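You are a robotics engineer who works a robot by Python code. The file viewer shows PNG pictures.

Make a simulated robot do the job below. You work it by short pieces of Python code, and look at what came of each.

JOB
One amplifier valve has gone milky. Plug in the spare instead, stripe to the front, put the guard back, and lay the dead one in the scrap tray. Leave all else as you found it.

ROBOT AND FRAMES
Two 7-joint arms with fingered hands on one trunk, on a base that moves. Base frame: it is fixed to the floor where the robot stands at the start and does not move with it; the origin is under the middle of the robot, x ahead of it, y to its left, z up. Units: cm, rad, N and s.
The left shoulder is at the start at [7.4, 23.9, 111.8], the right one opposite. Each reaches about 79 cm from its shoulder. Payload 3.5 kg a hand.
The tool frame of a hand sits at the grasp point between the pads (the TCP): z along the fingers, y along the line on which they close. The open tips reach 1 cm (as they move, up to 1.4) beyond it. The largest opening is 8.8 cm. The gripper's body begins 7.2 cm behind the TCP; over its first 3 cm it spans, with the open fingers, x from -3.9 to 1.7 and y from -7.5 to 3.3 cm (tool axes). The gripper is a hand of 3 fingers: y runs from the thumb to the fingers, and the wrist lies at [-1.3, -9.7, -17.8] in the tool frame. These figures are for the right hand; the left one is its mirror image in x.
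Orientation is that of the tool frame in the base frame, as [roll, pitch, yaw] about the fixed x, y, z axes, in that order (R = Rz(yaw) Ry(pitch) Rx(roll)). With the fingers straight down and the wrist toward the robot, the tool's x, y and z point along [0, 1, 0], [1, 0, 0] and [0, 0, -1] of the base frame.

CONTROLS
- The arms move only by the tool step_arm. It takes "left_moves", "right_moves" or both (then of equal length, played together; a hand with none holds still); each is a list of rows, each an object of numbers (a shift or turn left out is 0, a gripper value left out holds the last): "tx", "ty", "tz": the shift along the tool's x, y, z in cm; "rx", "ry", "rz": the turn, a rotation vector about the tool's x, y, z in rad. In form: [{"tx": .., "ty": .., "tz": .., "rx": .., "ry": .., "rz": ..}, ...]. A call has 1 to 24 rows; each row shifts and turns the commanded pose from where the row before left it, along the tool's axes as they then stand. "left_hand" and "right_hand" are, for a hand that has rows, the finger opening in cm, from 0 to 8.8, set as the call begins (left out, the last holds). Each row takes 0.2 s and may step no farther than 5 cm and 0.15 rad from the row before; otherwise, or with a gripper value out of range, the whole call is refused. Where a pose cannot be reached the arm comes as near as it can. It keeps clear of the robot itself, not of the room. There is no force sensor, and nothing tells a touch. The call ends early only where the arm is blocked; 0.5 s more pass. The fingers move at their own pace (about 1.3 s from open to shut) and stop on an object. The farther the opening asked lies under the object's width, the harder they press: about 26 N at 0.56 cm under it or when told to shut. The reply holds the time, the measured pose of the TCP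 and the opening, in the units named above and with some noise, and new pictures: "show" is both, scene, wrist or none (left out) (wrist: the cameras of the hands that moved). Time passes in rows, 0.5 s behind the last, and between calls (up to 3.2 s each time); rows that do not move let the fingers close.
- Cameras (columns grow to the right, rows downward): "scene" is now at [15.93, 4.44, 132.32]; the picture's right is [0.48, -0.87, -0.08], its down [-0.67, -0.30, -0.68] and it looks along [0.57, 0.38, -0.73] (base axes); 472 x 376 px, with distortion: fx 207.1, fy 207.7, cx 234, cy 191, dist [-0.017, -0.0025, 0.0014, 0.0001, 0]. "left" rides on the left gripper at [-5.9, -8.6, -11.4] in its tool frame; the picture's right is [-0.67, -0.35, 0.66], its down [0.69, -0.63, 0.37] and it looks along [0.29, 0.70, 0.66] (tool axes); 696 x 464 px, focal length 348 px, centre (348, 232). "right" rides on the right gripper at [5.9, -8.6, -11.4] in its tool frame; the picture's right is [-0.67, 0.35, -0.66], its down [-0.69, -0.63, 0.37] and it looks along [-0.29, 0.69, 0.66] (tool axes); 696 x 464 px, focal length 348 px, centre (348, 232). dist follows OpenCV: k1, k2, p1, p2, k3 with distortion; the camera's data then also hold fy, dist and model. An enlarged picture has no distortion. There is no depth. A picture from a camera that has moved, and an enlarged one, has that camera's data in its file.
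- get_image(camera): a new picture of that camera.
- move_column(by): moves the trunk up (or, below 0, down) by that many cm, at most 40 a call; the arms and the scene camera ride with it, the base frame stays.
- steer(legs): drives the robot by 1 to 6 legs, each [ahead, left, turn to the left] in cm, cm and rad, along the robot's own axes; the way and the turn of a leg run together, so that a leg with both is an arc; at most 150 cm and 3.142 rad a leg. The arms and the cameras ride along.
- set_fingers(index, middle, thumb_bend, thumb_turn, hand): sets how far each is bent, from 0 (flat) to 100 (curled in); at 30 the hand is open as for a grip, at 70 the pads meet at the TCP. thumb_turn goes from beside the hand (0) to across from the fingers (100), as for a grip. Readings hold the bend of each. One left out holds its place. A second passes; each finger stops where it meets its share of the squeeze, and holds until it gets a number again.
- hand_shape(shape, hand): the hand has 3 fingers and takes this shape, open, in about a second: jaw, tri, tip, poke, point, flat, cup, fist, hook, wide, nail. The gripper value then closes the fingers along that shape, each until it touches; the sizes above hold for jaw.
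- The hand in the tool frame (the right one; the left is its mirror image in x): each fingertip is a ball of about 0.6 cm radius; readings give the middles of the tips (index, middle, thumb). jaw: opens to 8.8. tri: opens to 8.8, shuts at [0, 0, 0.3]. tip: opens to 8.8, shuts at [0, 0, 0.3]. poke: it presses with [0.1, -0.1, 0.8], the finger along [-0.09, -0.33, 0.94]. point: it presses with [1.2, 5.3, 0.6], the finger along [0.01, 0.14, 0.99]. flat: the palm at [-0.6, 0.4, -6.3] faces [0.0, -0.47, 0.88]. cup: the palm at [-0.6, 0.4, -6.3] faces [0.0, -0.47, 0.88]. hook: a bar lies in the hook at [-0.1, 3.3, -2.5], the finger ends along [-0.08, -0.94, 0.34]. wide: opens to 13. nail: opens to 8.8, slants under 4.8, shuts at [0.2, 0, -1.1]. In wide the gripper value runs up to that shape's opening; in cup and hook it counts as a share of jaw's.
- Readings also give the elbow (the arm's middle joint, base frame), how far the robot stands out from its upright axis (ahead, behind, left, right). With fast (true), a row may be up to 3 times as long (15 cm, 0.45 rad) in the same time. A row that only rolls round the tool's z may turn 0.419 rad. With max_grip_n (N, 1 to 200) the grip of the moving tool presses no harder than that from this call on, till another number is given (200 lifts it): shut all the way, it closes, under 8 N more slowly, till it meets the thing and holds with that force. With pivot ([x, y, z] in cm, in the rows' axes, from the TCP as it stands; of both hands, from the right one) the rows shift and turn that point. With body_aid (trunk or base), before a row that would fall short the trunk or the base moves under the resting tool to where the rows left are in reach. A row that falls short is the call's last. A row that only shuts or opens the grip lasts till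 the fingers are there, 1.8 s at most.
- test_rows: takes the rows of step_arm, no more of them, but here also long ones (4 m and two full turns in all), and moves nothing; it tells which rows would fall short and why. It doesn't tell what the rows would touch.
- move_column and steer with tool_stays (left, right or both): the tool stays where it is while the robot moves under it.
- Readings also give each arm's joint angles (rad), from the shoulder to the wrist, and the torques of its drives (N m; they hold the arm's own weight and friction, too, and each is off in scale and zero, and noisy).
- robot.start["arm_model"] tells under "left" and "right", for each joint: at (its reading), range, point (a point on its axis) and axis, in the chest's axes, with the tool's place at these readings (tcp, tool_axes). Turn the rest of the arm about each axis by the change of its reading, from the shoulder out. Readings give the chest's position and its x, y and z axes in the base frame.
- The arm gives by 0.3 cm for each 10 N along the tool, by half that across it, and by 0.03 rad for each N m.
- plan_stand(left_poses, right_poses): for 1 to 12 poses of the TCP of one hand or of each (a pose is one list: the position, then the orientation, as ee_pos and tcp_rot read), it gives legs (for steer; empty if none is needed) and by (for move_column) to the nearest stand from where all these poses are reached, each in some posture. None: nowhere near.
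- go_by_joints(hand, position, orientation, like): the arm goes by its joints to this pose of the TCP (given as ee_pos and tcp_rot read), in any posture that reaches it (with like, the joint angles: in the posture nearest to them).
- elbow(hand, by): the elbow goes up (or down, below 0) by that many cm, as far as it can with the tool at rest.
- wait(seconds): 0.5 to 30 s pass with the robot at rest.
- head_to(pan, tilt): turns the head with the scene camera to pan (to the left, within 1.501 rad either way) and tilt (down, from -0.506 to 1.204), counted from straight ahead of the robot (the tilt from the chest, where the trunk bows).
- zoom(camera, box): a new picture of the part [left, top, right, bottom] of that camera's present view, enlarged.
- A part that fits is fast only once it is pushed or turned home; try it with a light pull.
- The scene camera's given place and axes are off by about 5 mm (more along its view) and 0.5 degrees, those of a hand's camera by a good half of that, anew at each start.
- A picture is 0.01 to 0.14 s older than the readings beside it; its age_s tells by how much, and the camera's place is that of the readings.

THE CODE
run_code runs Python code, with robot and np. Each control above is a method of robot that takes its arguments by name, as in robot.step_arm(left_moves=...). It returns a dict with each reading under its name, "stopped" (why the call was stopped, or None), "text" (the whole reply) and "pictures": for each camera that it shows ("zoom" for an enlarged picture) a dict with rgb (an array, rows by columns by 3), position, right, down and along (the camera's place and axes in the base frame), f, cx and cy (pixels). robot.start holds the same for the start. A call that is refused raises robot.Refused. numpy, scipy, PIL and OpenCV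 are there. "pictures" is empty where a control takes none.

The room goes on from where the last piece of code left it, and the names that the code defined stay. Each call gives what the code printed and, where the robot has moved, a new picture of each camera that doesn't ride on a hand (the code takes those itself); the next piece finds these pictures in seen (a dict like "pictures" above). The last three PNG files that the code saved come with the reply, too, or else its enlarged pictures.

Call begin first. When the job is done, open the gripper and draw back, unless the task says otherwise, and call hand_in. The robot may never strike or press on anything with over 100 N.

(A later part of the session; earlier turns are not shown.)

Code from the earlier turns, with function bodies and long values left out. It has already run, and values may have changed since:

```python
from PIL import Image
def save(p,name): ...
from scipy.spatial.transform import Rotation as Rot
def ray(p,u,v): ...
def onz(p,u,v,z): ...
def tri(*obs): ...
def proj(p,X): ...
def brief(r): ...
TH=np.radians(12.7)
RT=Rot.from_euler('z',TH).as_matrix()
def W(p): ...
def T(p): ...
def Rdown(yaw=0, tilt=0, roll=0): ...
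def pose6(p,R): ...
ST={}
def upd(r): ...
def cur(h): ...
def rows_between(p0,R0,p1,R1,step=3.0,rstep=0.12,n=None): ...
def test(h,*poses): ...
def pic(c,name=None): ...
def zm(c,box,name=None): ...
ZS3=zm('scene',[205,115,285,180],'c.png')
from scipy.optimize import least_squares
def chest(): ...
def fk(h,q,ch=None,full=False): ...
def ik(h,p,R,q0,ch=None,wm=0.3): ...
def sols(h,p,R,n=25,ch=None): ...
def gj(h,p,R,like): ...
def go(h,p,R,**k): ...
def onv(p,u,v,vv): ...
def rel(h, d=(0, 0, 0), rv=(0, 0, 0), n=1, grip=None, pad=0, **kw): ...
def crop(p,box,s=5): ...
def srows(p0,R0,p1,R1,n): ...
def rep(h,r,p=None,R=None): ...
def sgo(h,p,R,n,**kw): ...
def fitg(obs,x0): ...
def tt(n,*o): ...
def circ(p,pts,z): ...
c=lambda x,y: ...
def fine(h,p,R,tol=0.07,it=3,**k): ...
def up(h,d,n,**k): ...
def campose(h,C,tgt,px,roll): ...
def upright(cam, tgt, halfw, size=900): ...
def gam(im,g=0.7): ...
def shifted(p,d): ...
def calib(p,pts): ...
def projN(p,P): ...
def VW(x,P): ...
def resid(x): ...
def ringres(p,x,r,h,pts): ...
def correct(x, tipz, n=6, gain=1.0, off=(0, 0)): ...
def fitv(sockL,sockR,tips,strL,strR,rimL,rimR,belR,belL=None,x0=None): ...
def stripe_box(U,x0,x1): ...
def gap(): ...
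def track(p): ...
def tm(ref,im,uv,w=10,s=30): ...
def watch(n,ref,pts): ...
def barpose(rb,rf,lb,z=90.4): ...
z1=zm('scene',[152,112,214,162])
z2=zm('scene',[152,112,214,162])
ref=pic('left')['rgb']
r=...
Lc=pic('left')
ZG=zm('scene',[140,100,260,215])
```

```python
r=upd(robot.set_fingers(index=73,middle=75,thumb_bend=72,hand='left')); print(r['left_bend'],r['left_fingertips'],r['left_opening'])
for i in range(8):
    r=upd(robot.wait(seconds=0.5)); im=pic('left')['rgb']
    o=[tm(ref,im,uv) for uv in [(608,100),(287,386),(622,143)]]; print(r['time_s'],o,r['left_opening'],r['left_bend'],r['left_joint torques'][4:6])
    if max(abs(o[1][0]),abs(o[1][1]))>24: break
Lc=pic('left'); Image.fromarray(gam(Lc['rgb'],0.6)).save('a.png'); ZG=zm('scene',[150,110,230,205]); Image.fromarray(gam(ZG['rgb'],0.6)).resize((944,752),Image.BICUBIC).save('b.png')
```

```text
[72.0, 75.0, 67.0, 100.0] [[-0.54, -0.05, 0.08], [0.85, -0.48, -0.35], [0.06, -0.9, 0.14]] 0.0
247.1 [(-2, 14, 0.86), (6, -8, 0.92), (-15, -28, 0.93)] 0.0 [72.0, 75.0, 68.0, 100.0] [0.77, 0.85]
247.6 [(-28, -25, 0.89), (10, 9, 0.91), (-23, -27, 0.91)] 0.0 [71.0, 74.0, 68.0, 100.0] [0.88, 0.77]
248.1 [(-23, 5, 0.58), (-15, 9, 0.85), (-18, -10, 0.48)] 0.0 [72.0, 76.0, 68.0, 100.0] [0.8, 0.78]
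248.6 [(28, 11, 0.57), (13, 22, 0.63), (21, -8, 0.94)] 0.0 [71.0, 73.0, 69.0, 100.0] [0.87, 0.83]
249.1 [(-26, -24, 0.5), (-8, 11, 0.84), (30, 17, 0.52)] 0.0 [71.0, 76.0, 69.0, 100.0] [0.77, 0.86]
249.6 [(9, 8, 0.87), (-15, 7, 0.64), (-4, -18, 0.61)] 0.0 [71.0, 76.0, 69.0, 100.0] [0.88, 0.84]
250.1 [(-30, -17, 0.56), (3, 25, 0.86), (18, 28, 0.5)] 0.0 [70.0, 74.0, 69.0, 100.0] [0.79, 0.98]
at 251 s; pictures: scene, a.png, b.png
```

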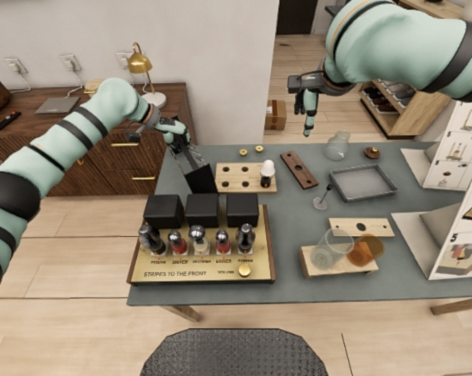

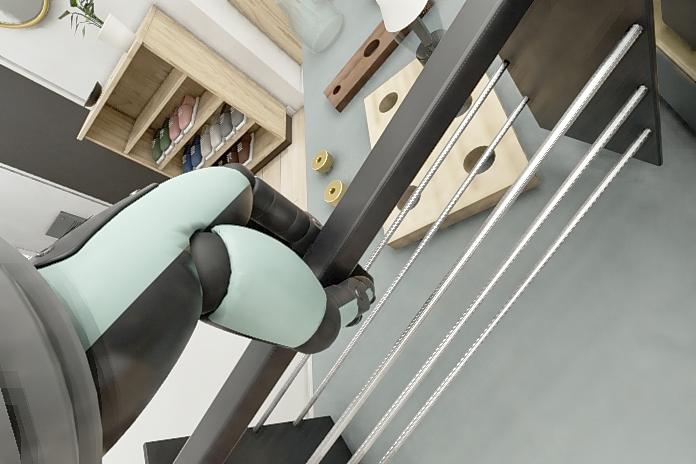

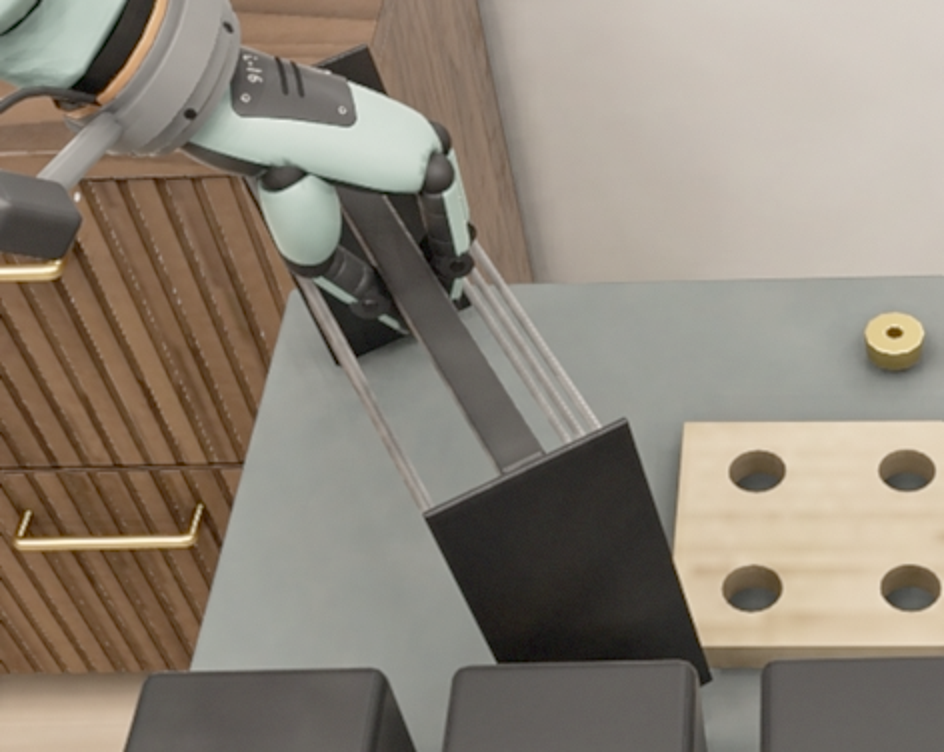

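```python
xg=fitg([(ZG,'RFT',(212,257.5)),(ZG,'RBT',(313,209.5)),(ZG,'RBB',(355.5,341)),(ZG,'LBT',(183.5,22.5)),(ZG,'LFB',(169.5,182.5)),(ZG,'LBB',(235,153)),
      (Lc,'RFB',(661,164)),(Lc,'LBT',(144,443)),(Lc,'LBB',(329,416))],[9,40,92,0,0,-1.1])
print(T(cur('left')[0]))
print('rack',[T(onz(ZG,*uv,77.9)) for uv in [(342,211)]], T(onz(ZS3,80,171,77.9)))
```

```text
pos [ 9.36 41.06 91.73] rpy deg [  5.05  -5.8  -59.3 ] rms 3.1688544308178956
   LFB [ 1.23 50.27 75.97]
   LBB [ 7.33 53.85 76.6 ]
   RFB [15.05 27.   78.72]
   RBB [21.05 30.75 79.33]
   lugR [18.96 27.3  79.41]
   lugL [ 3.32 53.65 76.3 ]
[ 9.57 39.83 88.81]
rack [array([19.11, 45.7 , 77.9 ])] [19.15 45.64 77.9 ]
at 251 s; pictures: none, as the robot has not moved
```

```python
up('left',(0,0,-1.7),6)
Lc=pic('left'); Image.fromarray(gam(Lc['rgb'],0.6)).save('a.png'); ZG=zm('scene',[150,110,230,205]); Image.fromarray(gam(ZG['rgb'],0.6)).resize((944,752),Image.BICUBIC).save('b.png')
print(ST['left_fingertips'])
```

```text
left t 253.7 at [ 9.57 39.82 87.14] open 0.0 
   tq [21.35, 6.87, 6.34, 2.83, 0.81, 0.82, 0.1]
[[-0.45, 1.13, 0.27], [0.84, 0.02, -0.53], [-0.24, 0.7, -0.43]]
at 254 s; pictures: scene, a.png, b.png
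```

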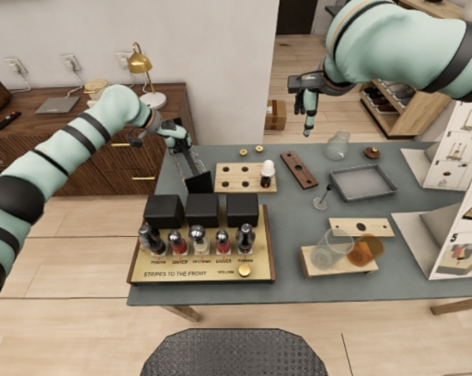

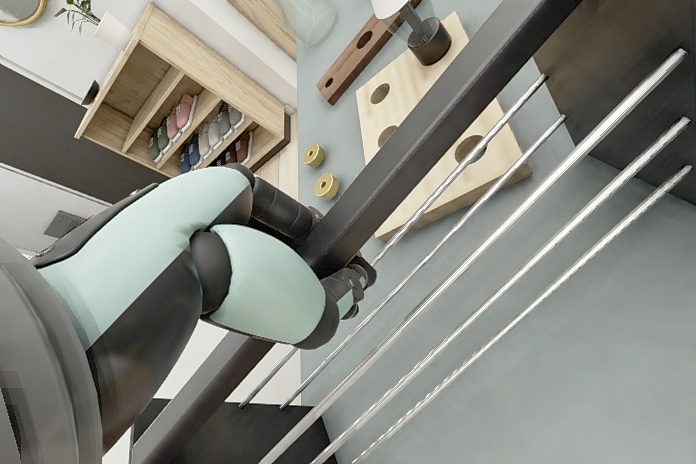

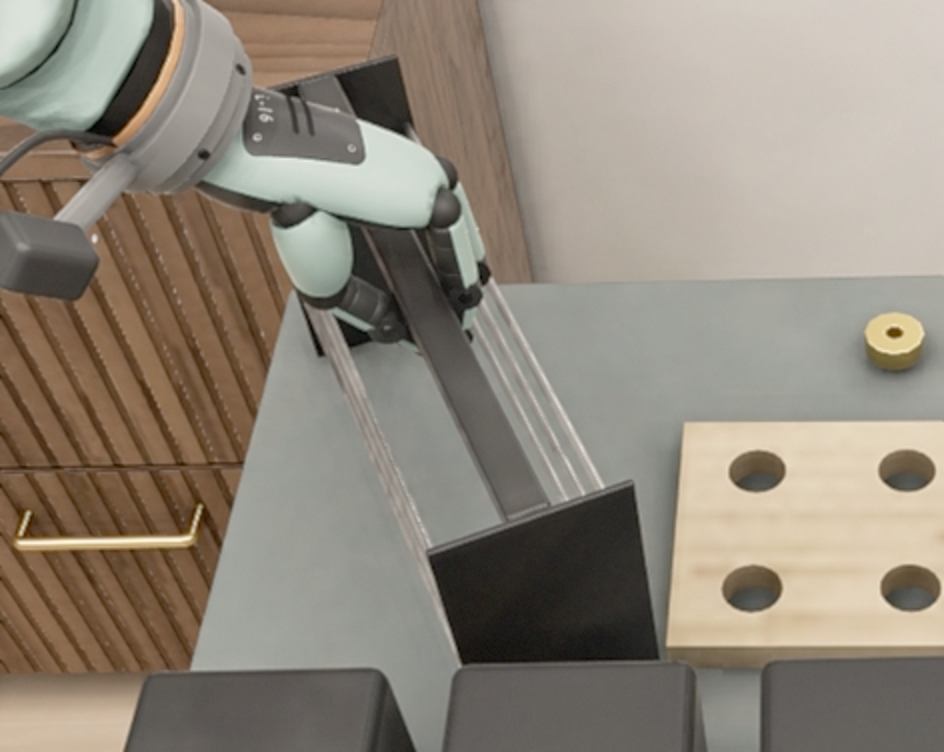

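```python
xg=fitg([(ZG,'RFT',(214,275.5)),(ZG,'RBT',(317,240.5)),(ZG,'LBT',(198.5,28)),(ZG,'LFB',(159.5,178.5)),
      (Lc,'LBB',(320,405)),(Lc,'RBB',(572,146))],[9,40,92,0,0,-1.1])
print(T(cur('left')[0]))
```

```text
pos [10.12 41.12 90.6 ] rpy deg [ -1.46  -2.06 -65.1 ] rms 1.721041978264991
   LFB [ 1.06 51.34 76.02]
   LBB [ 7.55 54.24 75.84]
   RFB [12.51 26.69 76.99]
   RBB [18.91 29.76 76.81]
   lugR [16.49 26.56 77.17]
   lugL [ 3.53 54.48 76.06]
[ 9.57 39.82 87.14]
at 254 s; pictures: none, as the robot has not moved
```

```python
r=upd(robot.step_arm(left_moves=[dict(tz=0.15),dict(tz=0.15),dict(tx=0.)])); rep('left',r); print(r['left_joint torques'])
r=upd(robot.step_arm(left_moves=[dict(ty=0.12)]*4+[dict(tx=0.)],left_hand=1.2)); rep('left',r); print(r['left_fingertips'],r['left_joint torques'])
Lc=pic('left'); Image.fromarray(gam(Lc['rgb'],0.6)).save('a.png'); ZG=zm('scene',[150,110,230,205]); Image.fromarray(gam(ZG['rgb'],0.6)).resize((944,752),Image.BICUBIC).save('b.png')
```

```text
left t 254.8 at [ 9.6  39.79 87.06] open 0.0 
[19.36, 6.94, 5.87, 2.89, 0.63, 0.64, 0.12]
left t 256.9 at [10.   39.94 86.97] open 1.11 
[[-0.52, 1.24, 0.44], [1.01, 1.19, 0.31], [0.01, -1.19, 0.3]] [17.85, 5.34, 4.64, 2.57, 0.35, 0.44, 0.08]
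at 257 s; pictures: scene, a.png, b.png
```

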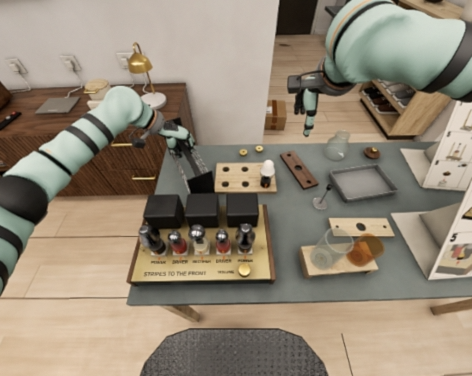

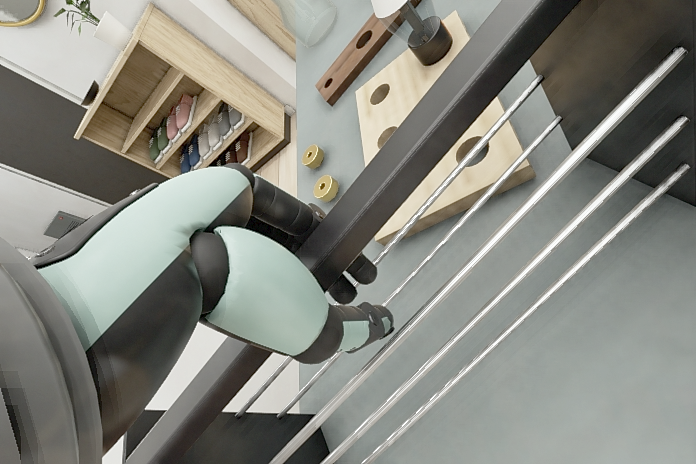

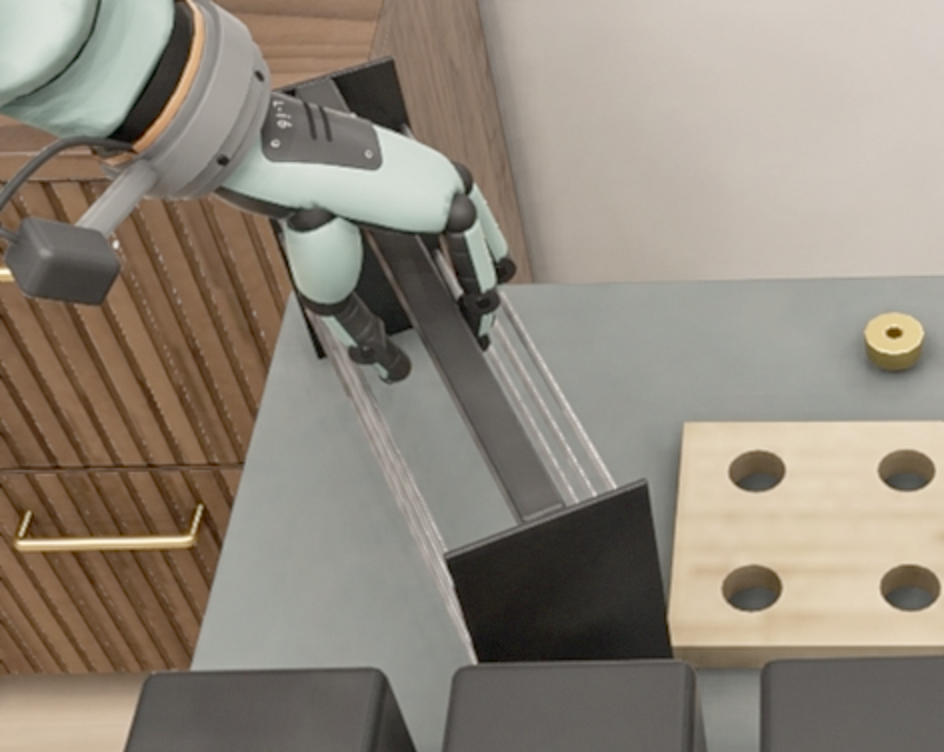

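```python
r=upd(robot.step_arm(left_moves=[dict(ty=0.17,tz=-0.3)]*3+[dict(tx=0.)])); rep('left',r); print(r['left_joint torques'])
r=upd(robot.step_arm(left_moves=[dict(tz=-0.2)]*4,left_hand=2.6)); rep('left',r); print(r['left_joint torques'])
a=pic('left')
r=upd(robot.step_arm(left_moves=[dict(tz=-0.4)]*5)); rep('left',r); print(r['left_joint torques'])
up('left',(0,0,3.3),3)
Lc=pic('left'); Image.fromarray(gam(np.hstack([a['rgb'],Lc['rgb']]),0.6)).save('a.png'); ZG=zm('scene',[150,110,230,205]); Image.fromarray(gam(ZG['rgb'],0.6)).resize((944,752),Image.BICUBIC).save('b.png')
```

```text
left t 258.0 at [10.41 40.25 87.9 ] open 1.18 
[18.4, 5.68, 4.94, 2.56, 0.39, 0.4, 0.05]
left t 259.3 at [10.54 40.14 88.59] open 2.48 
[18.14, 6.29, 5.09, 2.72, 0.38, 0.44, 0.05]
left t 260.6 at [10.45 40.03 90.65] open 2.48 
[18.85, 6.29, 5.07, 2.41, 0.42, 0.33, 0.04]
left t 261.5 at [10.52 40.13 93.98] open 2.48 
   tq [18.58, 6.07, 5.0, 2.2, 0.43, 0.42, 0.04]
at 262 s; pictures: scene, a.png, b.png
```

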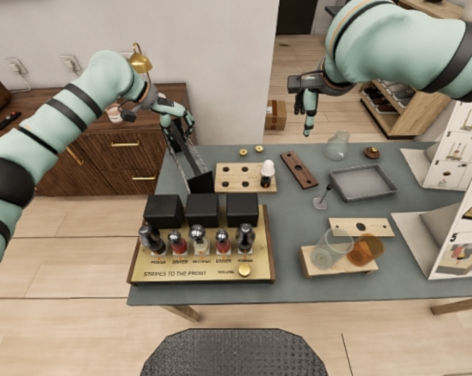

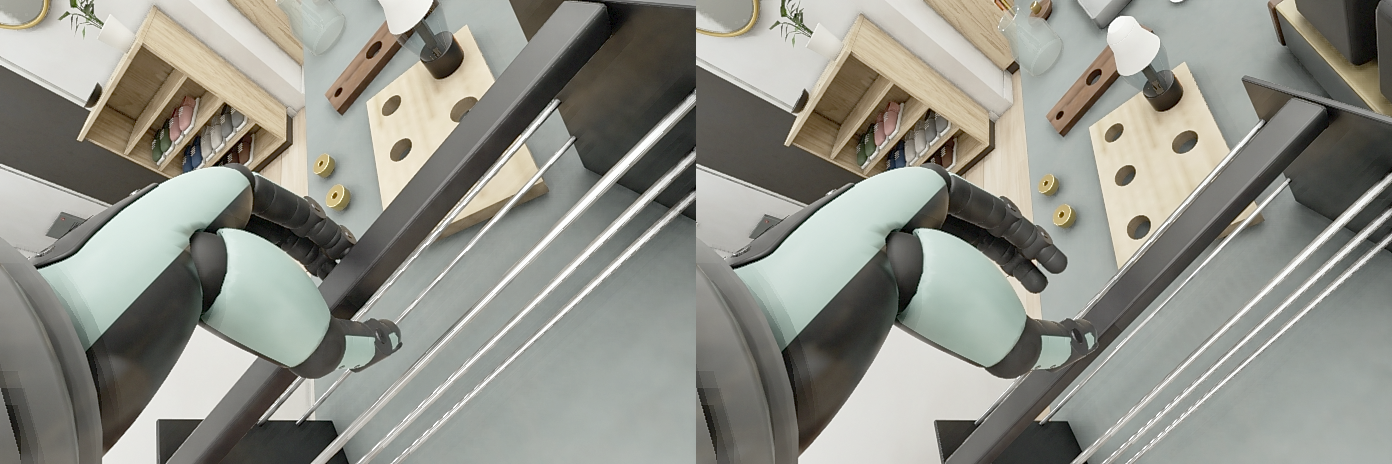

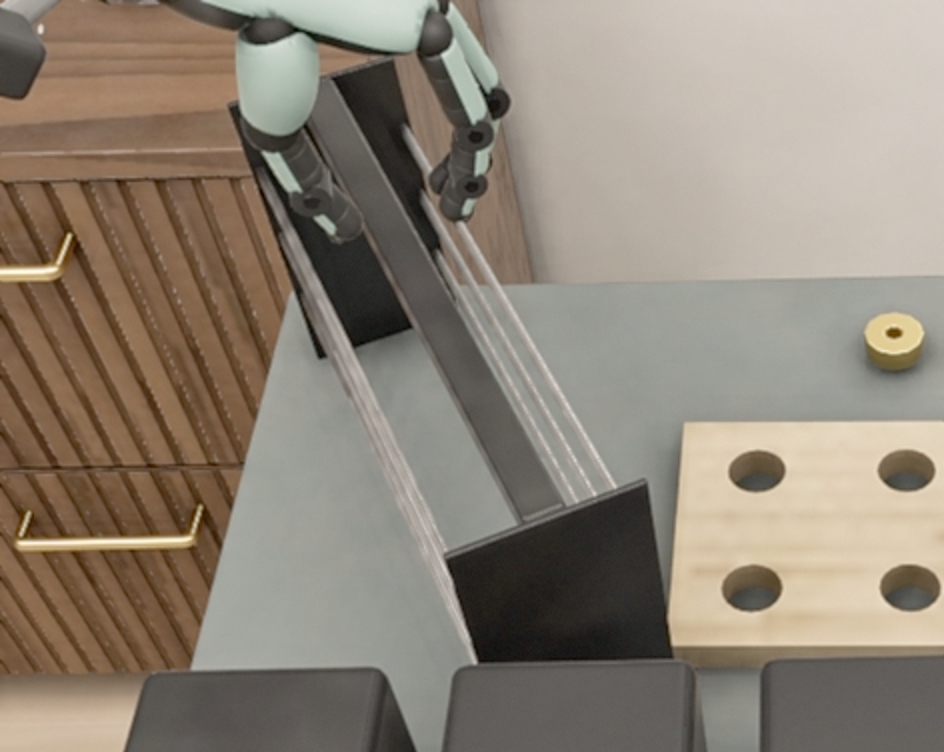

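```python
xg=fitg([(ZG,'RFT',(222.5,277)),(ZG,'RBT',(323,240)),(ZG,'LBT',(195.5,29)),(ZG,'LFB',(159.5,179)),(ZG,'LFT',(114.5,52)),
      (Lc,'LBB',(1070-696,422)),(Lc,'LBT',(936-696,422)),(Lc,'RBT',(1244-696,78))],[9,40,92,0,0,-1.1])
up('left',(0,0,12),5)
r=upd(robot.steer(legs=[[-16,0,0]])); B=T(list(r['robot x, y, heading'][:2])+[0]); print(B)
r=upd(robot.move_column(by=5))
go('left',W([B[0]-12,B[1]+48,110]),Rdown(),grip=3.2); go('right',W([B[0]+12,B[1]+48,110]),Rdown(),grip=3.2)
print(ST['left_joint angles'],ST['right_joint angles'])
r=upd(robot.head_to(pan=1.1,tilt=0.7))
```

```text
pos [10.05 40.65 90.58] rpy deg [ -1.44  -0.95 -64.29] rms 2.161372463800066
   LFB [ 0.73 50.99 76.25]
   LBB [ 7.17 53.98 76.07]
   RFB [12.53 26.49 76.7 ]
   RBB [18.88 29.65 76.52]
   lugR [16.51 26.41 76.84]
   lugL [ 3.15 54.16 76.33]
left t 263.1 at [ 10.75  40.18 105.93] open 2.48 
   tq [18.52, 5.08, 4.84, 2.03, 0.32, 0.46, 0.05]
[ 23.31 -41.     0.  ]
left at [ 11.35   6.98 110.14] err [ 0.04 -0.03  0.14] rot [0.005, 0.009, 0.002] open 3.04
right at [ 35.31   6.7  109.87] err [-0.   -0.3  -0.13] rot [0.003, -0.005, 0.001] open 3.13
[1.447, 1.082, -0.89, 2.192, 1.819, -2.059, 2.047] [1.78, 1.045, -1.258, 2.131, 1.791, -1.815, 2.053]
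at 273 s; pictures: scene
```

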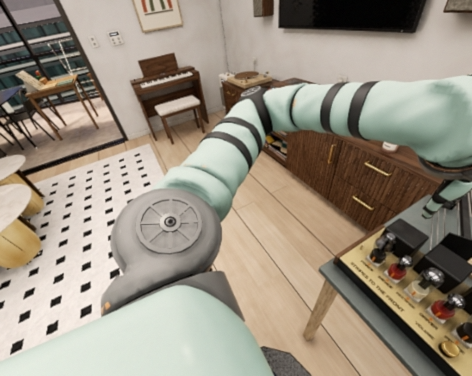

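```python
def basepose():
    x,y,h=ST['robot x, y, heading']; return T([x,y,0])[:2],h-TH
def legs_to(pts):
    p,h=basepose(); legs=[]
    for q in pts:
        if len(q)==1:
            legs.append([0,0,float(q[0]-h)]); h=q[0]
        else:
            d=np.array(q)-p; legs.append([float(d[0]*np.cos(h)+d[1]*np.sin(h)),float(-d[0]*np.sin(h)+d[1]*np.cos(h)),0]); p=np.array(q,float)
    return legs
def drive(*pts,**k):
    r=upd(robot.steer(legs=legs_to(pts),**k)); p,h=basepose(); print('base',p,np.degrees(h),r['stopped']); return r
upd(robot.head_to(pan=0,tilt=0.75))
drive((-42,-40),(np.radians(25.7),),(-42,15.5))
drive((np.radians(25.7),),(-33.2,19.8))
print(T(cur('left')[0]),T(cur('right')[0]))
```

```text
base [-41.26  14.4 ] 25.287101817173582 None
base [-33.05  19.82] 25.802763832791324 None
[  4.61  52.04 109.85] [ 15.13  30.7  109.86]
at 287 s; pictures: scene
```

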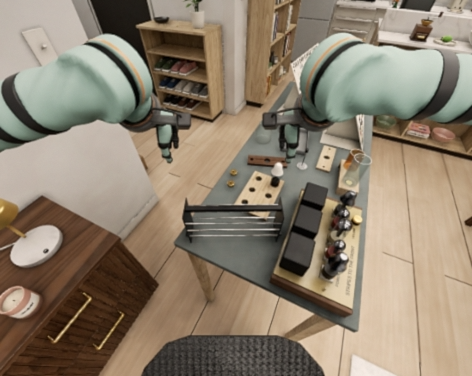

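```python
def sgo2(pl,Rl,pr,Rr,n,**kw):
    r=upd(robot.step_arm(left_moves=srows(*cur('left'),np.array(pl,float),Rl,n),right_moves=srows(*cur('right'),np.array(pr,float),Rr,n),**kw))
    rep('left',r,pl,Rl); rep('right',r,pr,Rr); return r
def barhands(cen,a,z,d=10):
    e=np.array([np.cos(np.radians(a)),np.sin(np.radians(a))]); c2=np.array(cen[:2]); R=Rdown(yaw=np.radians(a))
    return W([*(c2-d*e),z]),R,W([*(c2+d*e),z]),R
pl,Rl,pr,Rr=barhands((10.05,40.65),-64.3,94.5)
test('left',(pl,Rl),(pl-[0,0,5],Rl),(pl+[0,0,16],Rl)); test('right',(pr,Rr),(pr-[0,0,5],Rr),(pr+[0,0,16],Rr))
sgo2(pl,Rl,pr,Rr,12)
print(ST['left_joint angles'],ST['right_joint angles'])
La=pic('left'); Ra=pic('right')
Image.fromarray(gam(La['rgb'],0.7)).save('a.png'); Image.fromarray(gam(Ra['rgb'],0.7)).save('b.png'); ZG=zm('scene',[165,160,305,270],'c.png')
```

```text
5 rows: every row is in reach
left fingertips at the last pose, as now bent (base frame): [[35.1, 44.9, 110.3], [34.2, 46.1, 110.4], [31.3, 42.6, 110.5]]
5 rows: every row is in reach
right fingertips at the last pose, as now bent (base frame): [[47.0, 29.8, 110.2], [47.9, 28.7, 110.2], [43.9, 26.7, 110.3]]
left t 290.1 at [ 5.97 49.42 94.84] err [ 0.26 -0.24  0.34] rot [0.003, 0.002, -0.001] open 3.04 
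right t 290.1 at [14.66 31.16 94.5 ] err [ 0.27 -0.48  0.  ] rot [-0.003, 0.001, -0.005] open 3.16 
[1.164, 0.834, -1.061, 2.093, 1.302, -1.913, 2.009] [1.428, 0.925, -1.386, 2.098, 1.288, -1.66, 2.096]
at 290 s; pictures: scene, a.png, b.png, c.png
```

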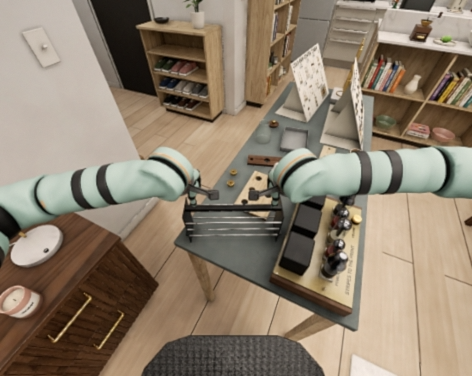

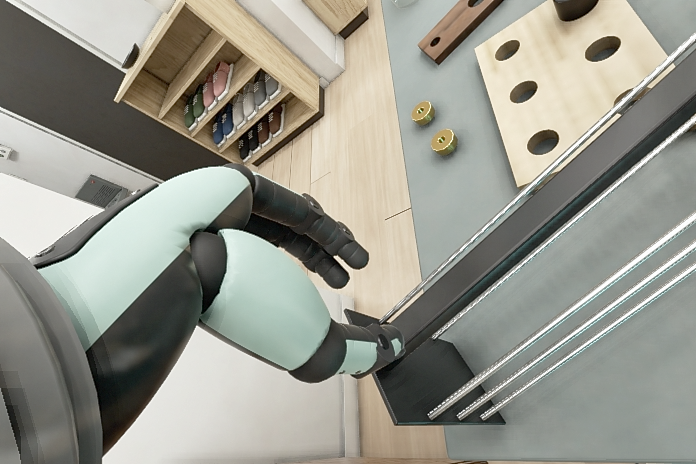

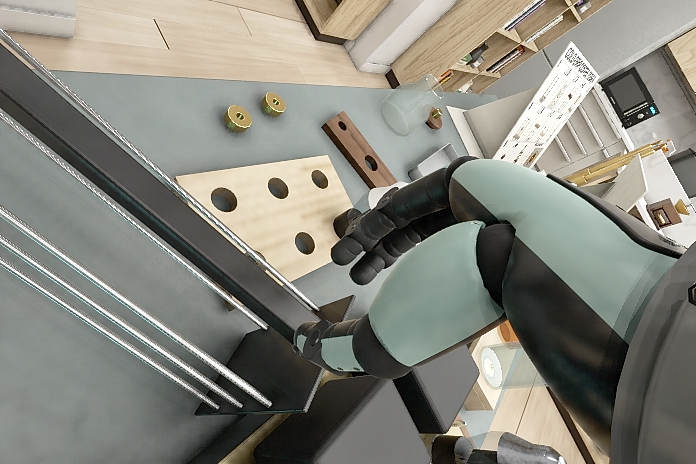

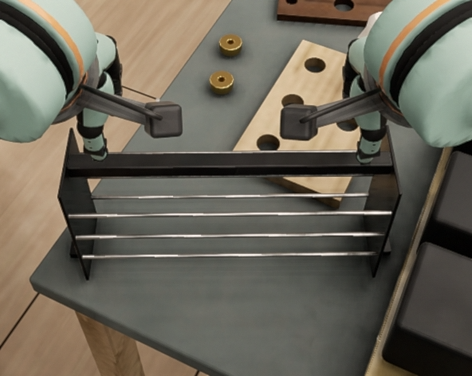

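```python
EL=zm('left',[325,295,535,435]); ER=zm('right',[170,285,380,425])
Image.fromarray(gam(EL['rgb'],0.6)).save('a.png'); Image.fromarray(gam(ER['rgb'],0.6)).save('b.png')
```

```text
at 290 s; pictures: a.png, b.png
```

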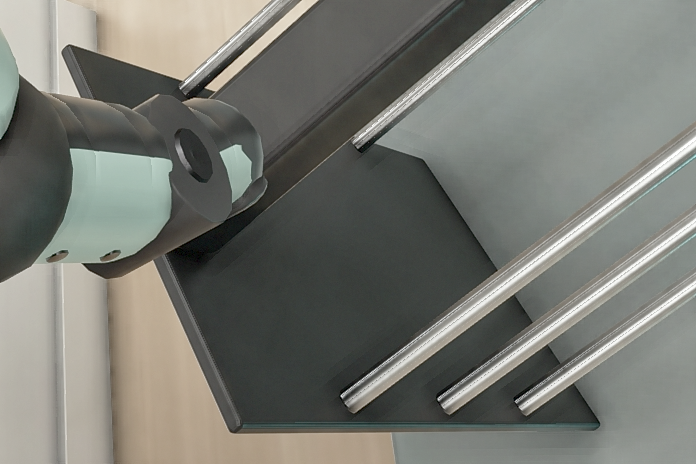

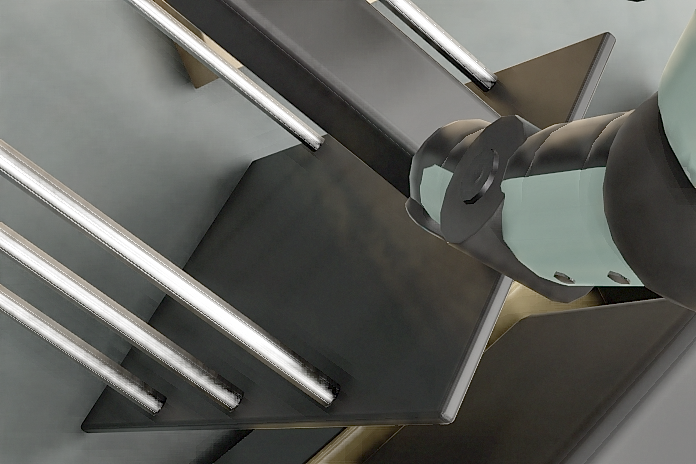

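```python
def fitplate(p,uvs,x0,a,free=False):
    # corners: back top, front top, front bottom, back bottom (inner face); origin at the top middle
    P=np.array([(0,3.5,0),(0,-3.5,0),(0,-3.5,-14.2),(0,3.5,-14.2)])
    def f(x):
        R=Rot.from_euler('xyz',[x[3] if free else 0,0,np.radians(a)]).as_matrix()
        Q=P.copy()
        return np.r_[np.concatenate([proj(p,W(x[:3]+R@q))-uv for q,uv in zip(Q,uvs) if uv is not None]),0 if free else x[3]]
    s=least_squares(f,np.r_[x0,0]); print(s.x[:3],'roll',np.degrees(s.x[3]),s.fun.round(1)); return s.x
PLs=[(71,47),(240,427),(598,427),(423,158)]; PRs=[(607,34),(441,421),(84,429),(253,161)]
l=fitplate(EL,PLs,[4,53,90.5],-64.3); r_=fitplate(ER,PRs,[16,28,90.5],-64.3)
fitplate(EL,PLs,[4,53,90.5],-64.3,True); fitplate(ER,PRs,[16,28,90.5],-64.3,True)
d=r_[:2]-l[:2]; print(np.linalg.norm(d),np.degrees(np.arctan2(d[1],d[0])),(l+r_)/2)
for p,uvs in((EL,PLs),(ER,PRs)): print([T(onz(p,*uv,z)) for uv,z in zip(uvs,(90.5,90.5,76.3,76.3))])
```

```text
[ 4.16 52.5  90.45] roll 0.0 [ 0.  -2.4  0.8  0.3 -1.  -0.2 -0.3  3.1  0. ]
[16.27 28.57 90.78] roll 0.0 [ 2.4  3.3  2.1 -6.  -5.2  0.9 -1.3  5.3  0. ]
[ 4.16 52.49 90.46] roll 0.06344271308883329 [-0.1 -2.3  1.1  0.7 -1.1 -0.6 -0.6  2.7  0. ]
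[16.19 28.57 90.85] roll 0.5546283078992789 [ 3.6  3.7 -0.5 -2.1 -4.2 -2.7  0.7  1.8  0. ]
26.81549395195986 -63.1536689723248 [10.22 40.53 90.61  0.  ]
[array([ 7.25, 53.97, 90.5 ]), array([ 1.01, 50.96, 90.5 ]), array([ 1.01, 50.94, 76.3 ]), array([ 7.38, 53.97, 76.3 ])]
[array([19.68, 30.11, 90.5 ]), array([13.21, 26.9 , 90.5 ]), array([13.3 , 26.94, 76.3 ]), array([19.67, 30.16, 76.3 ])]
at 290 s; pictures: none, as the robot has not moved
```

```python
pl,Rl,pr,Rr=barhands((10.25,40.5),-63.2,92)
sgo2(pl,Rl,pr,Rr,5)
pl[2]=89.95; pr[2]=90.1
sgo2(pl,Rl,pr,Rr,5)
a=zm('left',[290,220,470,400]); b=zm('right',[226,220,406,400])
Image.fromarray(gam(np.hstack([a['rgb'],b['rgb']]),0.6)).save('a.png')
```

```text
left t 291.4 at [ 5.71 49.66 91.82] err [-0.03  0.23 -0.18] rot [-0.003, -0.002, -0.003] open 3.04 
right t 291.4 at [14.72 31.73 91.9 ] err [-0.04  0.16 -0.1 ] rot [-0.002, -0.003, -0.004] open 3.16 
left t 292.6 at [ 5.74 49.28 90.02] err [-0.01 -0.14  0.07] rot [0.003, 0.003, 0.005] open 3.04 
right t 292.6 at [14.71 31.69 90.28] err [-0.05  0.12  0.18] rot [0.003, 0.005, 0.005] open 3.16
at 293 s; pictures: scene, a.png
```

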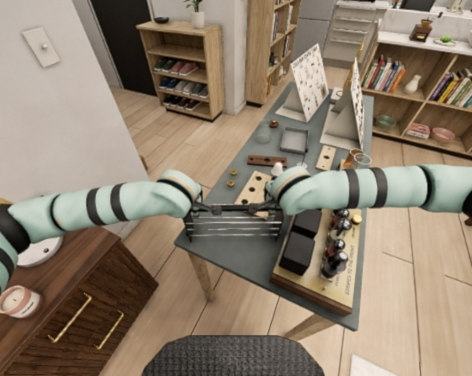

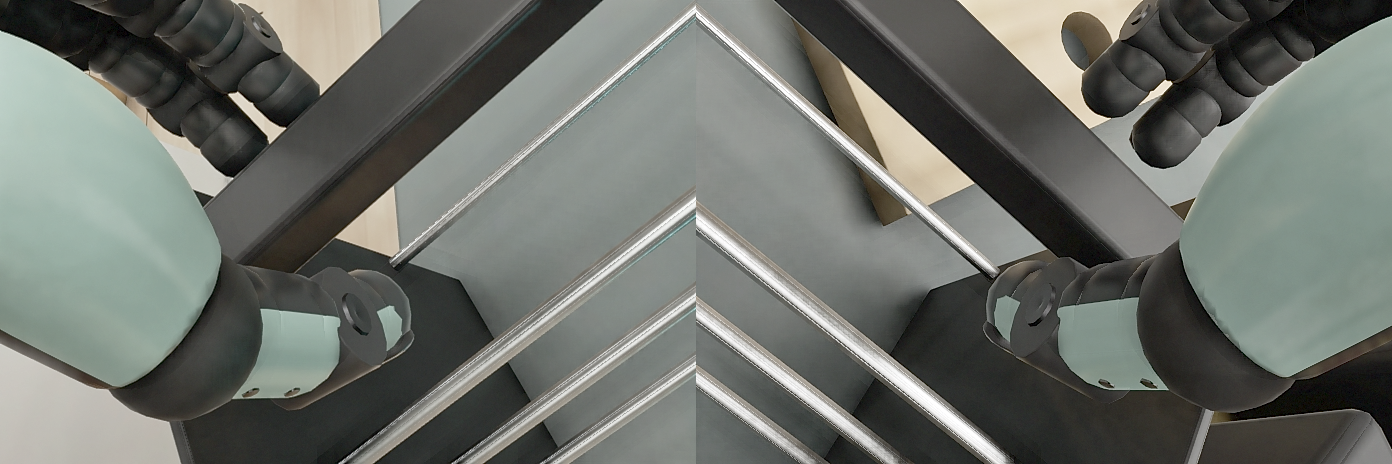

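```python
r=upd(robot.step_arm(left_moves=[dict(ty=0.1,tz=0.05),dict(tx=0.)],right_moves=[dict(ty=-0.1,tz=0.25),dict(tx=0.)]))
r=upd(robot.step_arm(left_moves=[dict(tx=0.)]*7,right_moves=[dict(tx=0.)]*7,left_hand=0,right_hand=0,max_grip_n=200)); rep('left',r); rep('right',r)
print(r['left_fingertips'],r['right_fingertips'],r['left_joint torques'],r['right_joint torques'])
g0L=zm('left',[290,220,470,400]); g0R=zm('right',[226,220,406,400]); refL=pic('left')['rgb']; refR=pic('right')['rgb']
def up2(d,n,dl=(0,0,0),dr=(0,0,0)):
    (pl,Rl),(pr,Rr)=cur('left'),cur('right'); d=np.array(d,float)
    r=sgo2(pl+RT@(d+dl),Rl,pr+RT@(d+dr),Rr,n); print('  tq',r['left_joint torques'],r['right_joint torques']); return r
up2((0,0,1.2),6)
a=zm('left',[290,220,470,400]); b=zm('right',[226,220,406,400])
Image.fromarray(gam(np.vstack([np.hstack([g0L['rgb'],g0R['rgb']]),np.hstack([a['rgb'],b['rgb']])]),0.6)).save('a.png')
refL=pic('left')['rgb']; refR=pic('right')['rgb']
for i in range(6):
    r=upd(robot.wait(seconds=0.5)); il=pic('left')['rgb']; ir=pic('right')['rgb']
    print(r['time_s'],tm(refL,il,(424,306)),tm(refL,il,(400,425)),tm(refR,ir,(273,310)),tm(refR,ir,(300,415)),r['left_opening'],r['right_opening'])
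Image.fromarray(gam(np.hstack([il,ir]),0.7)).save('b.png')
```

```text
left t 296.0 at [ 5.66 49.45 89.9 ] open 1.03 
right t 296.0 at [14.66 31.47 89.83] open 0.99 
[[-0.54, 1.01, 0.26], [0.95, 1.08, 0.33], [0.02, -1.22, 0.19]] [[0.6, 0.99, 0.27], [-0.91, 1.06, 0.36], [-0.02, -1.18, 0.22]] [15.05, 3.32, 6.04, 2.46, -0.48, 0.05, 0.09] [10.62, 4.15, 8.29, 0.83, -0.32, 0.04, 0.02]
left t 297.6 at [ 5.79 49.48 91.09] err [ 0.13  0.03 -0.01] rot [-0.001, 0.002, 0.0] open 1.02 
right t 297.6 at [14.75 31.42 91.03] err [ 0.09 -0.05  0.  ] rot [-0.001, 0.002, -0.001] open 0.93 
  tq [16.24, 3.11, 6.44, 2.64, -0.58, 0.24, 0.08] [11.41, 3.67, 9.47, 1.04, -0.45, 0.11, -0.04]
298.1 (0, 0, 0.96) (0, 0, 1.0) (0, 0, 0.99) (-9, -7, 0.94) 1.02 0.93
298.6 (0, 0, 0.96) (0, 0, 1.0) (0, 0, 0.99) (0, 0, 0.99) 1.02 0.93
299.1 (0, 0, 0.96) (0, 0, 1.0) (0, 0, 0.99) (0, 0, 0.99) 1.02 0.93
299.6 (-1, 1, 0.94) (1, 0, 1.0) (1, 1, 0.99) (0, 0, 0.99) 1.03 0.93
300.2 (-4, 4, 0.9) (1, 0, 1.0) (-2, -1, 0.99) (0, 0, 0.99) 1.03 0.93
300.7 (-4, 4, 0.91) (1, 0, 1.0) (-2, -1, 0.99) (0, 0, 0.97) 1.03 0.92
at 301 s; pictures: scene, a.png, b.png
```

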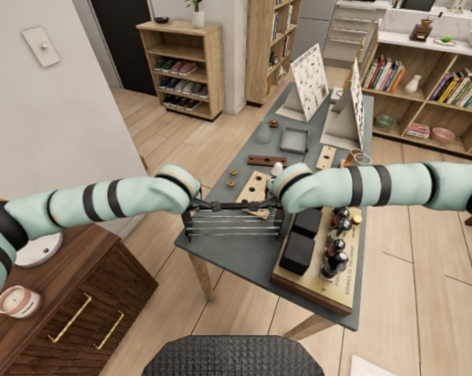

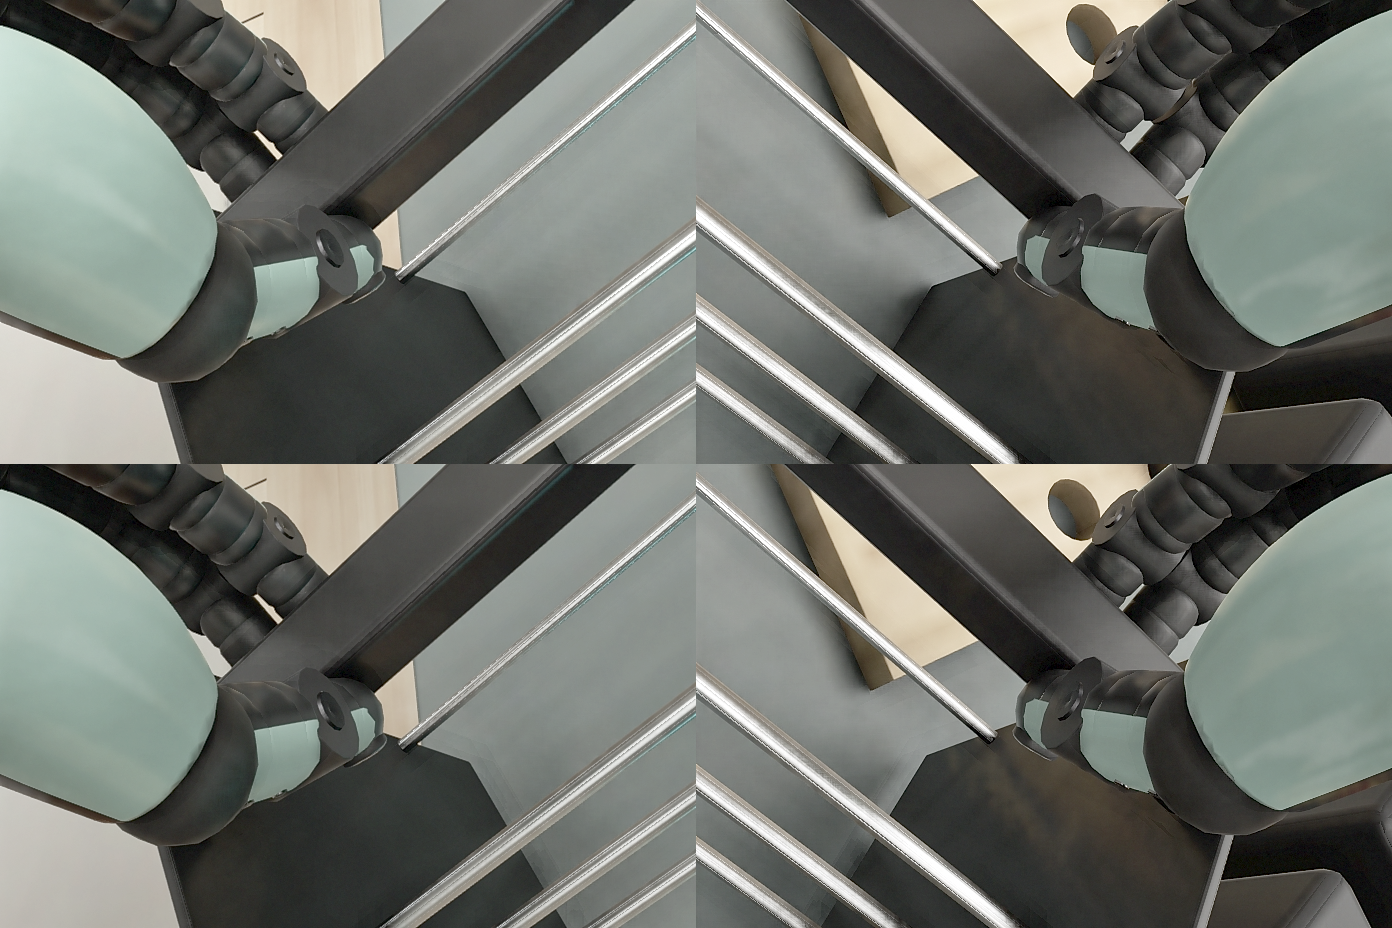

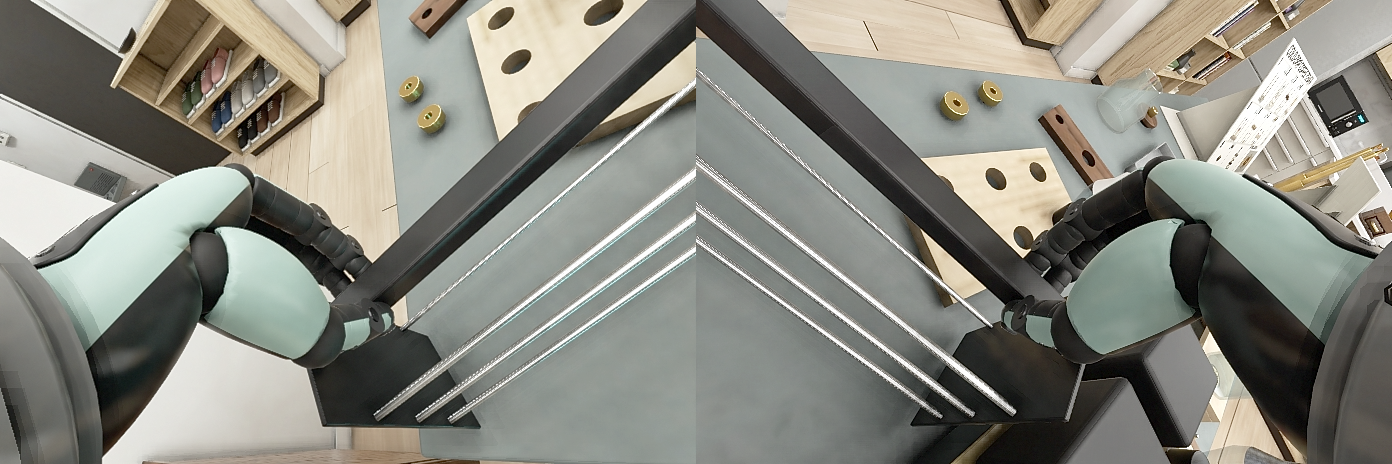

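```python
up2((0,0,20.5),20)
def gripcheck(name='a.png'):
    il=pic('left')['rgb']; ir=pic('right')['rgb']
    print('shift',tm(refL,il,(378,414),8,20),tm(refL,il,(453,420),6,20),tm(refR,ir,(316,412),8,20),tm(refR,ir,(242,416),6,20),ST['left_opening'],ST['right_opening'])
    a=zm('left',[290,220,470,400]); b=zm('right',[226,220,406,400])
    Image.fromarray(gam(np.vstack([np.hstack([il,ir]),np.hstack([a['rgb'],b['rgb']])]),0.6)).save(name)
gripcheck()
```

```text
left t 305.0 at [  5.74  49.53 111.62] err [-0.05  0.02  0.04] rot [0.002, 0.001, -0.0] open 1.03 
right t 305.0 at [ 14.67  31.58 111.67] err [-0.1   0.17  0.15] rot [0.0, 0.0, 0.001] open 0.88 
  tq [17.02, 1.51, 6.66, 0.45, -0.38, 0.59, 0.25] [11.17, 3.06, 9.6, -1.05, -0.33, 0.48, 0.03]
shift (-1, 0, 0.89) (0, 1, 0.94) (-1, 1, 0.93) (1, 3, 0.91) 1.03 0.88
at 305 s; pictures: scene, a.png
```

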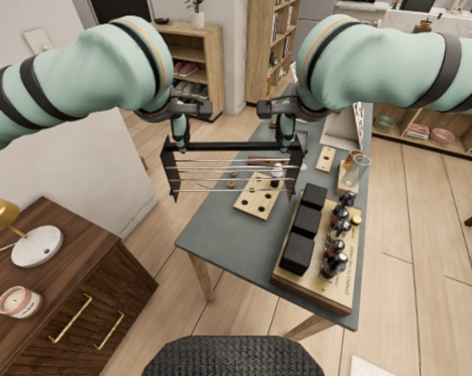

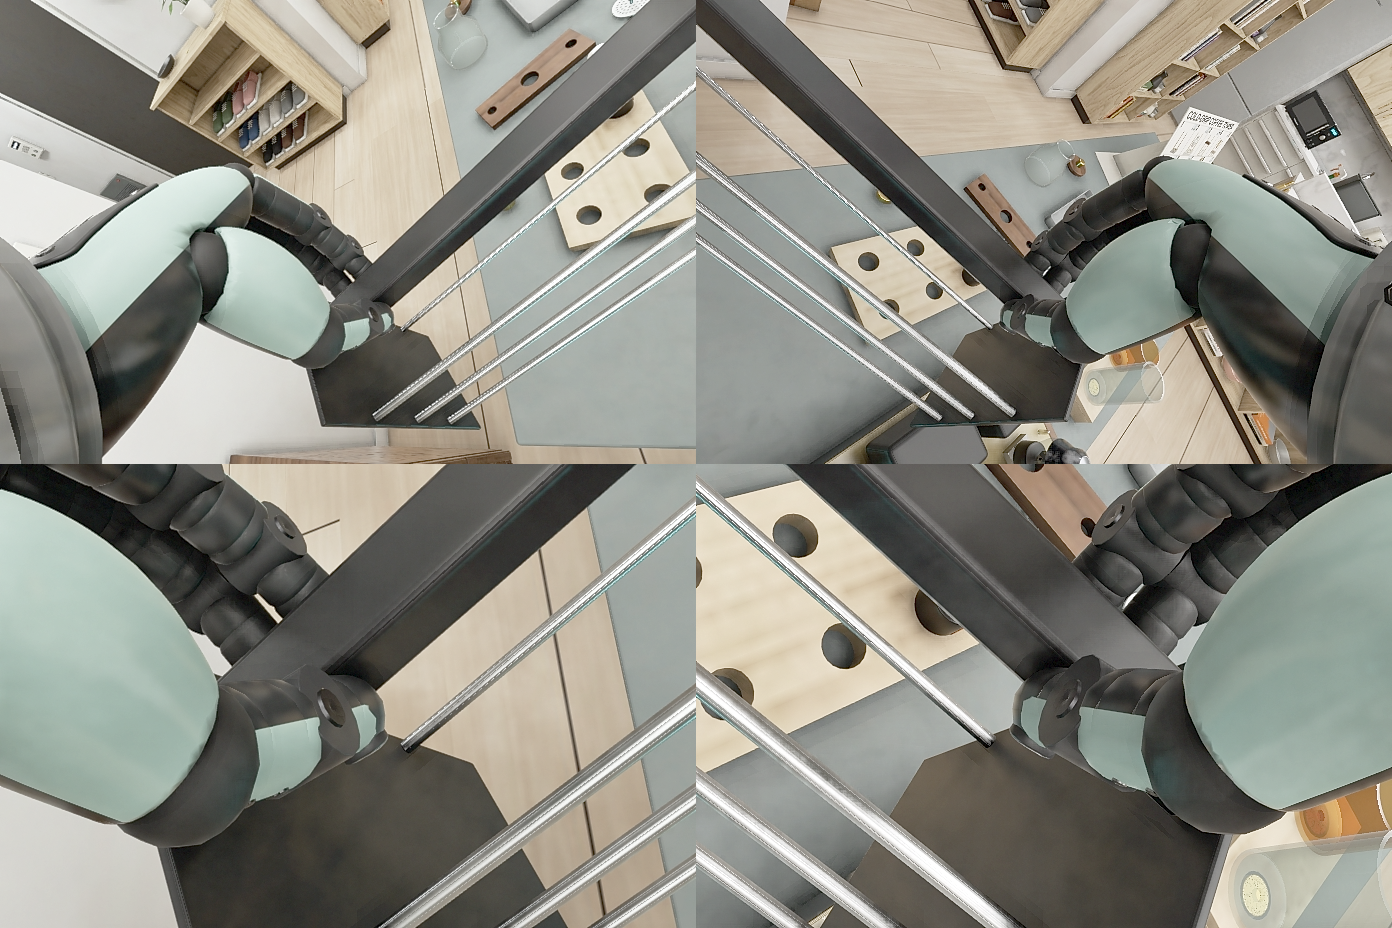

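```python
drive((-39,5)); gripcheck(); print(T(cur('left')[0]),T(cur('right')[0]))
```

```text
base [-39.05   5.24] 25.74546805327824 None
shift (-1, 0, 0.85) (1, 1, 0.88) (-1, 1, 0.92) (0, 2, 0.84) 1.03 0.88
[ -0.16  34.86 111.82] [  8.75  16.79 111.6 ]
at 307 s; pictures: scene, a.png
```

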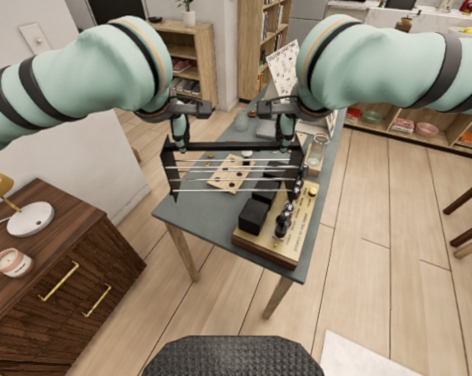

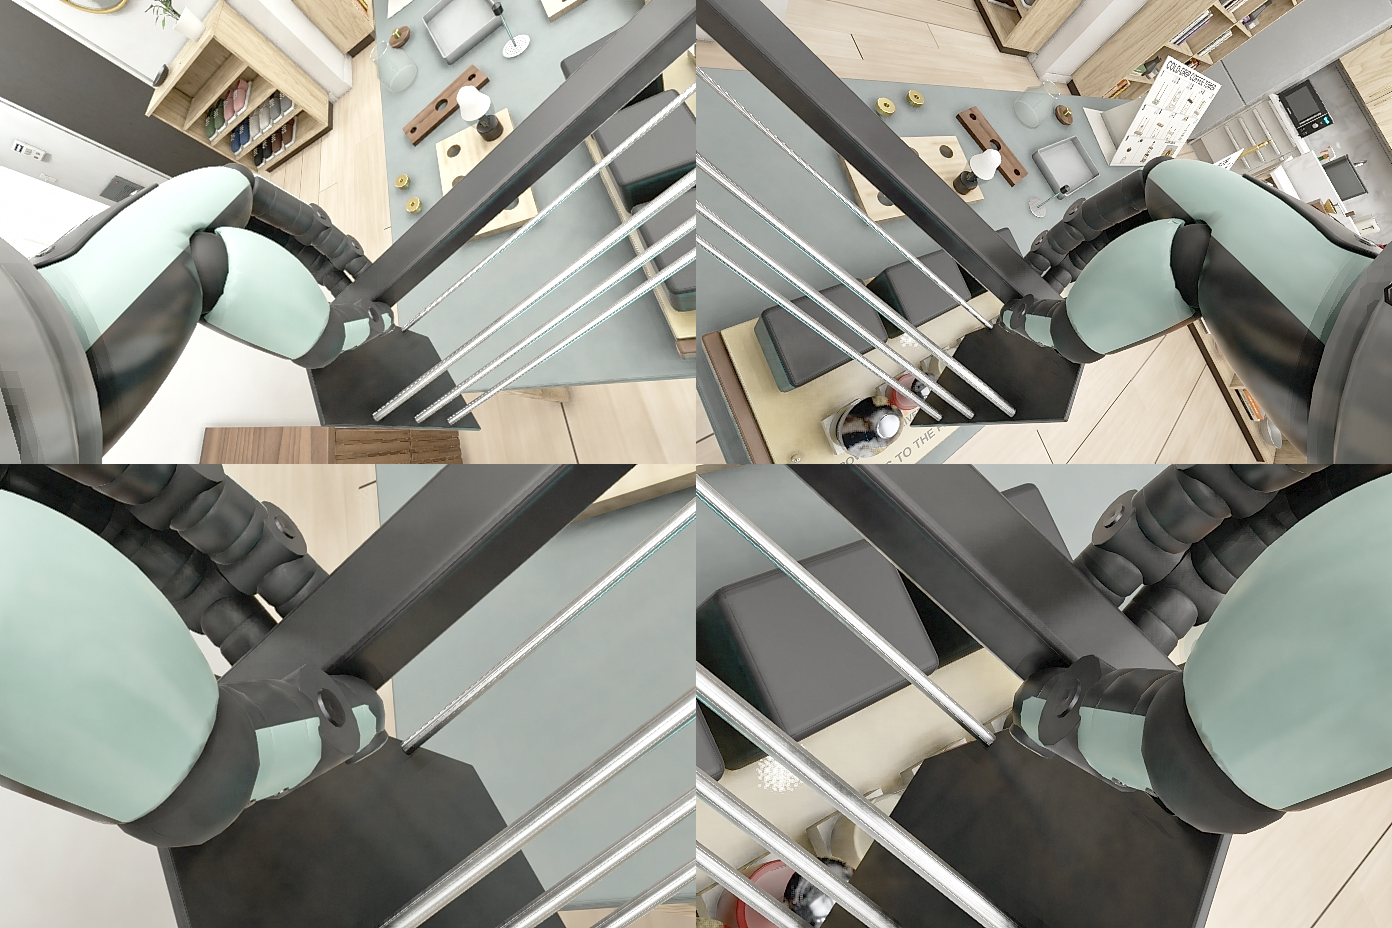

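```python
drive((-35,-25),(np.radians(57),)); gripcheck()
drive((-20,-38),(np.radians(89),)); gripcheck()
drive((16.6,-36.3)); gripcheck(); print(T(cur('left')[0]),T(cur('right')[0]))
```

```text
base [-34.87 -25.09] 56.91437210839503 None
shift (3, 2, 0.62) (1, 1, 0.67) (-1, 0, 0.89) (-1, 1, 0.79) 0.95 0.88
base [-20.81 -37.79] 89.85944532841737 None
shift (2, 1, 0.64) (-12, -14, 0.64) (-1, 0, 0.88) (1, 3, 0.8) 0.98 0.89
base [ 15.92 -36.57] 89.51567065133887 None
shift (3, 1, 0.63) (3, 0, 0.66) (0, 1, 0.92) (1, 3, 0.86) 0.97 0.88
[  6.68  11.31 111.59] [ 26.99  11.43 111.49]
at 318 s; pictures: scene, a.png
```

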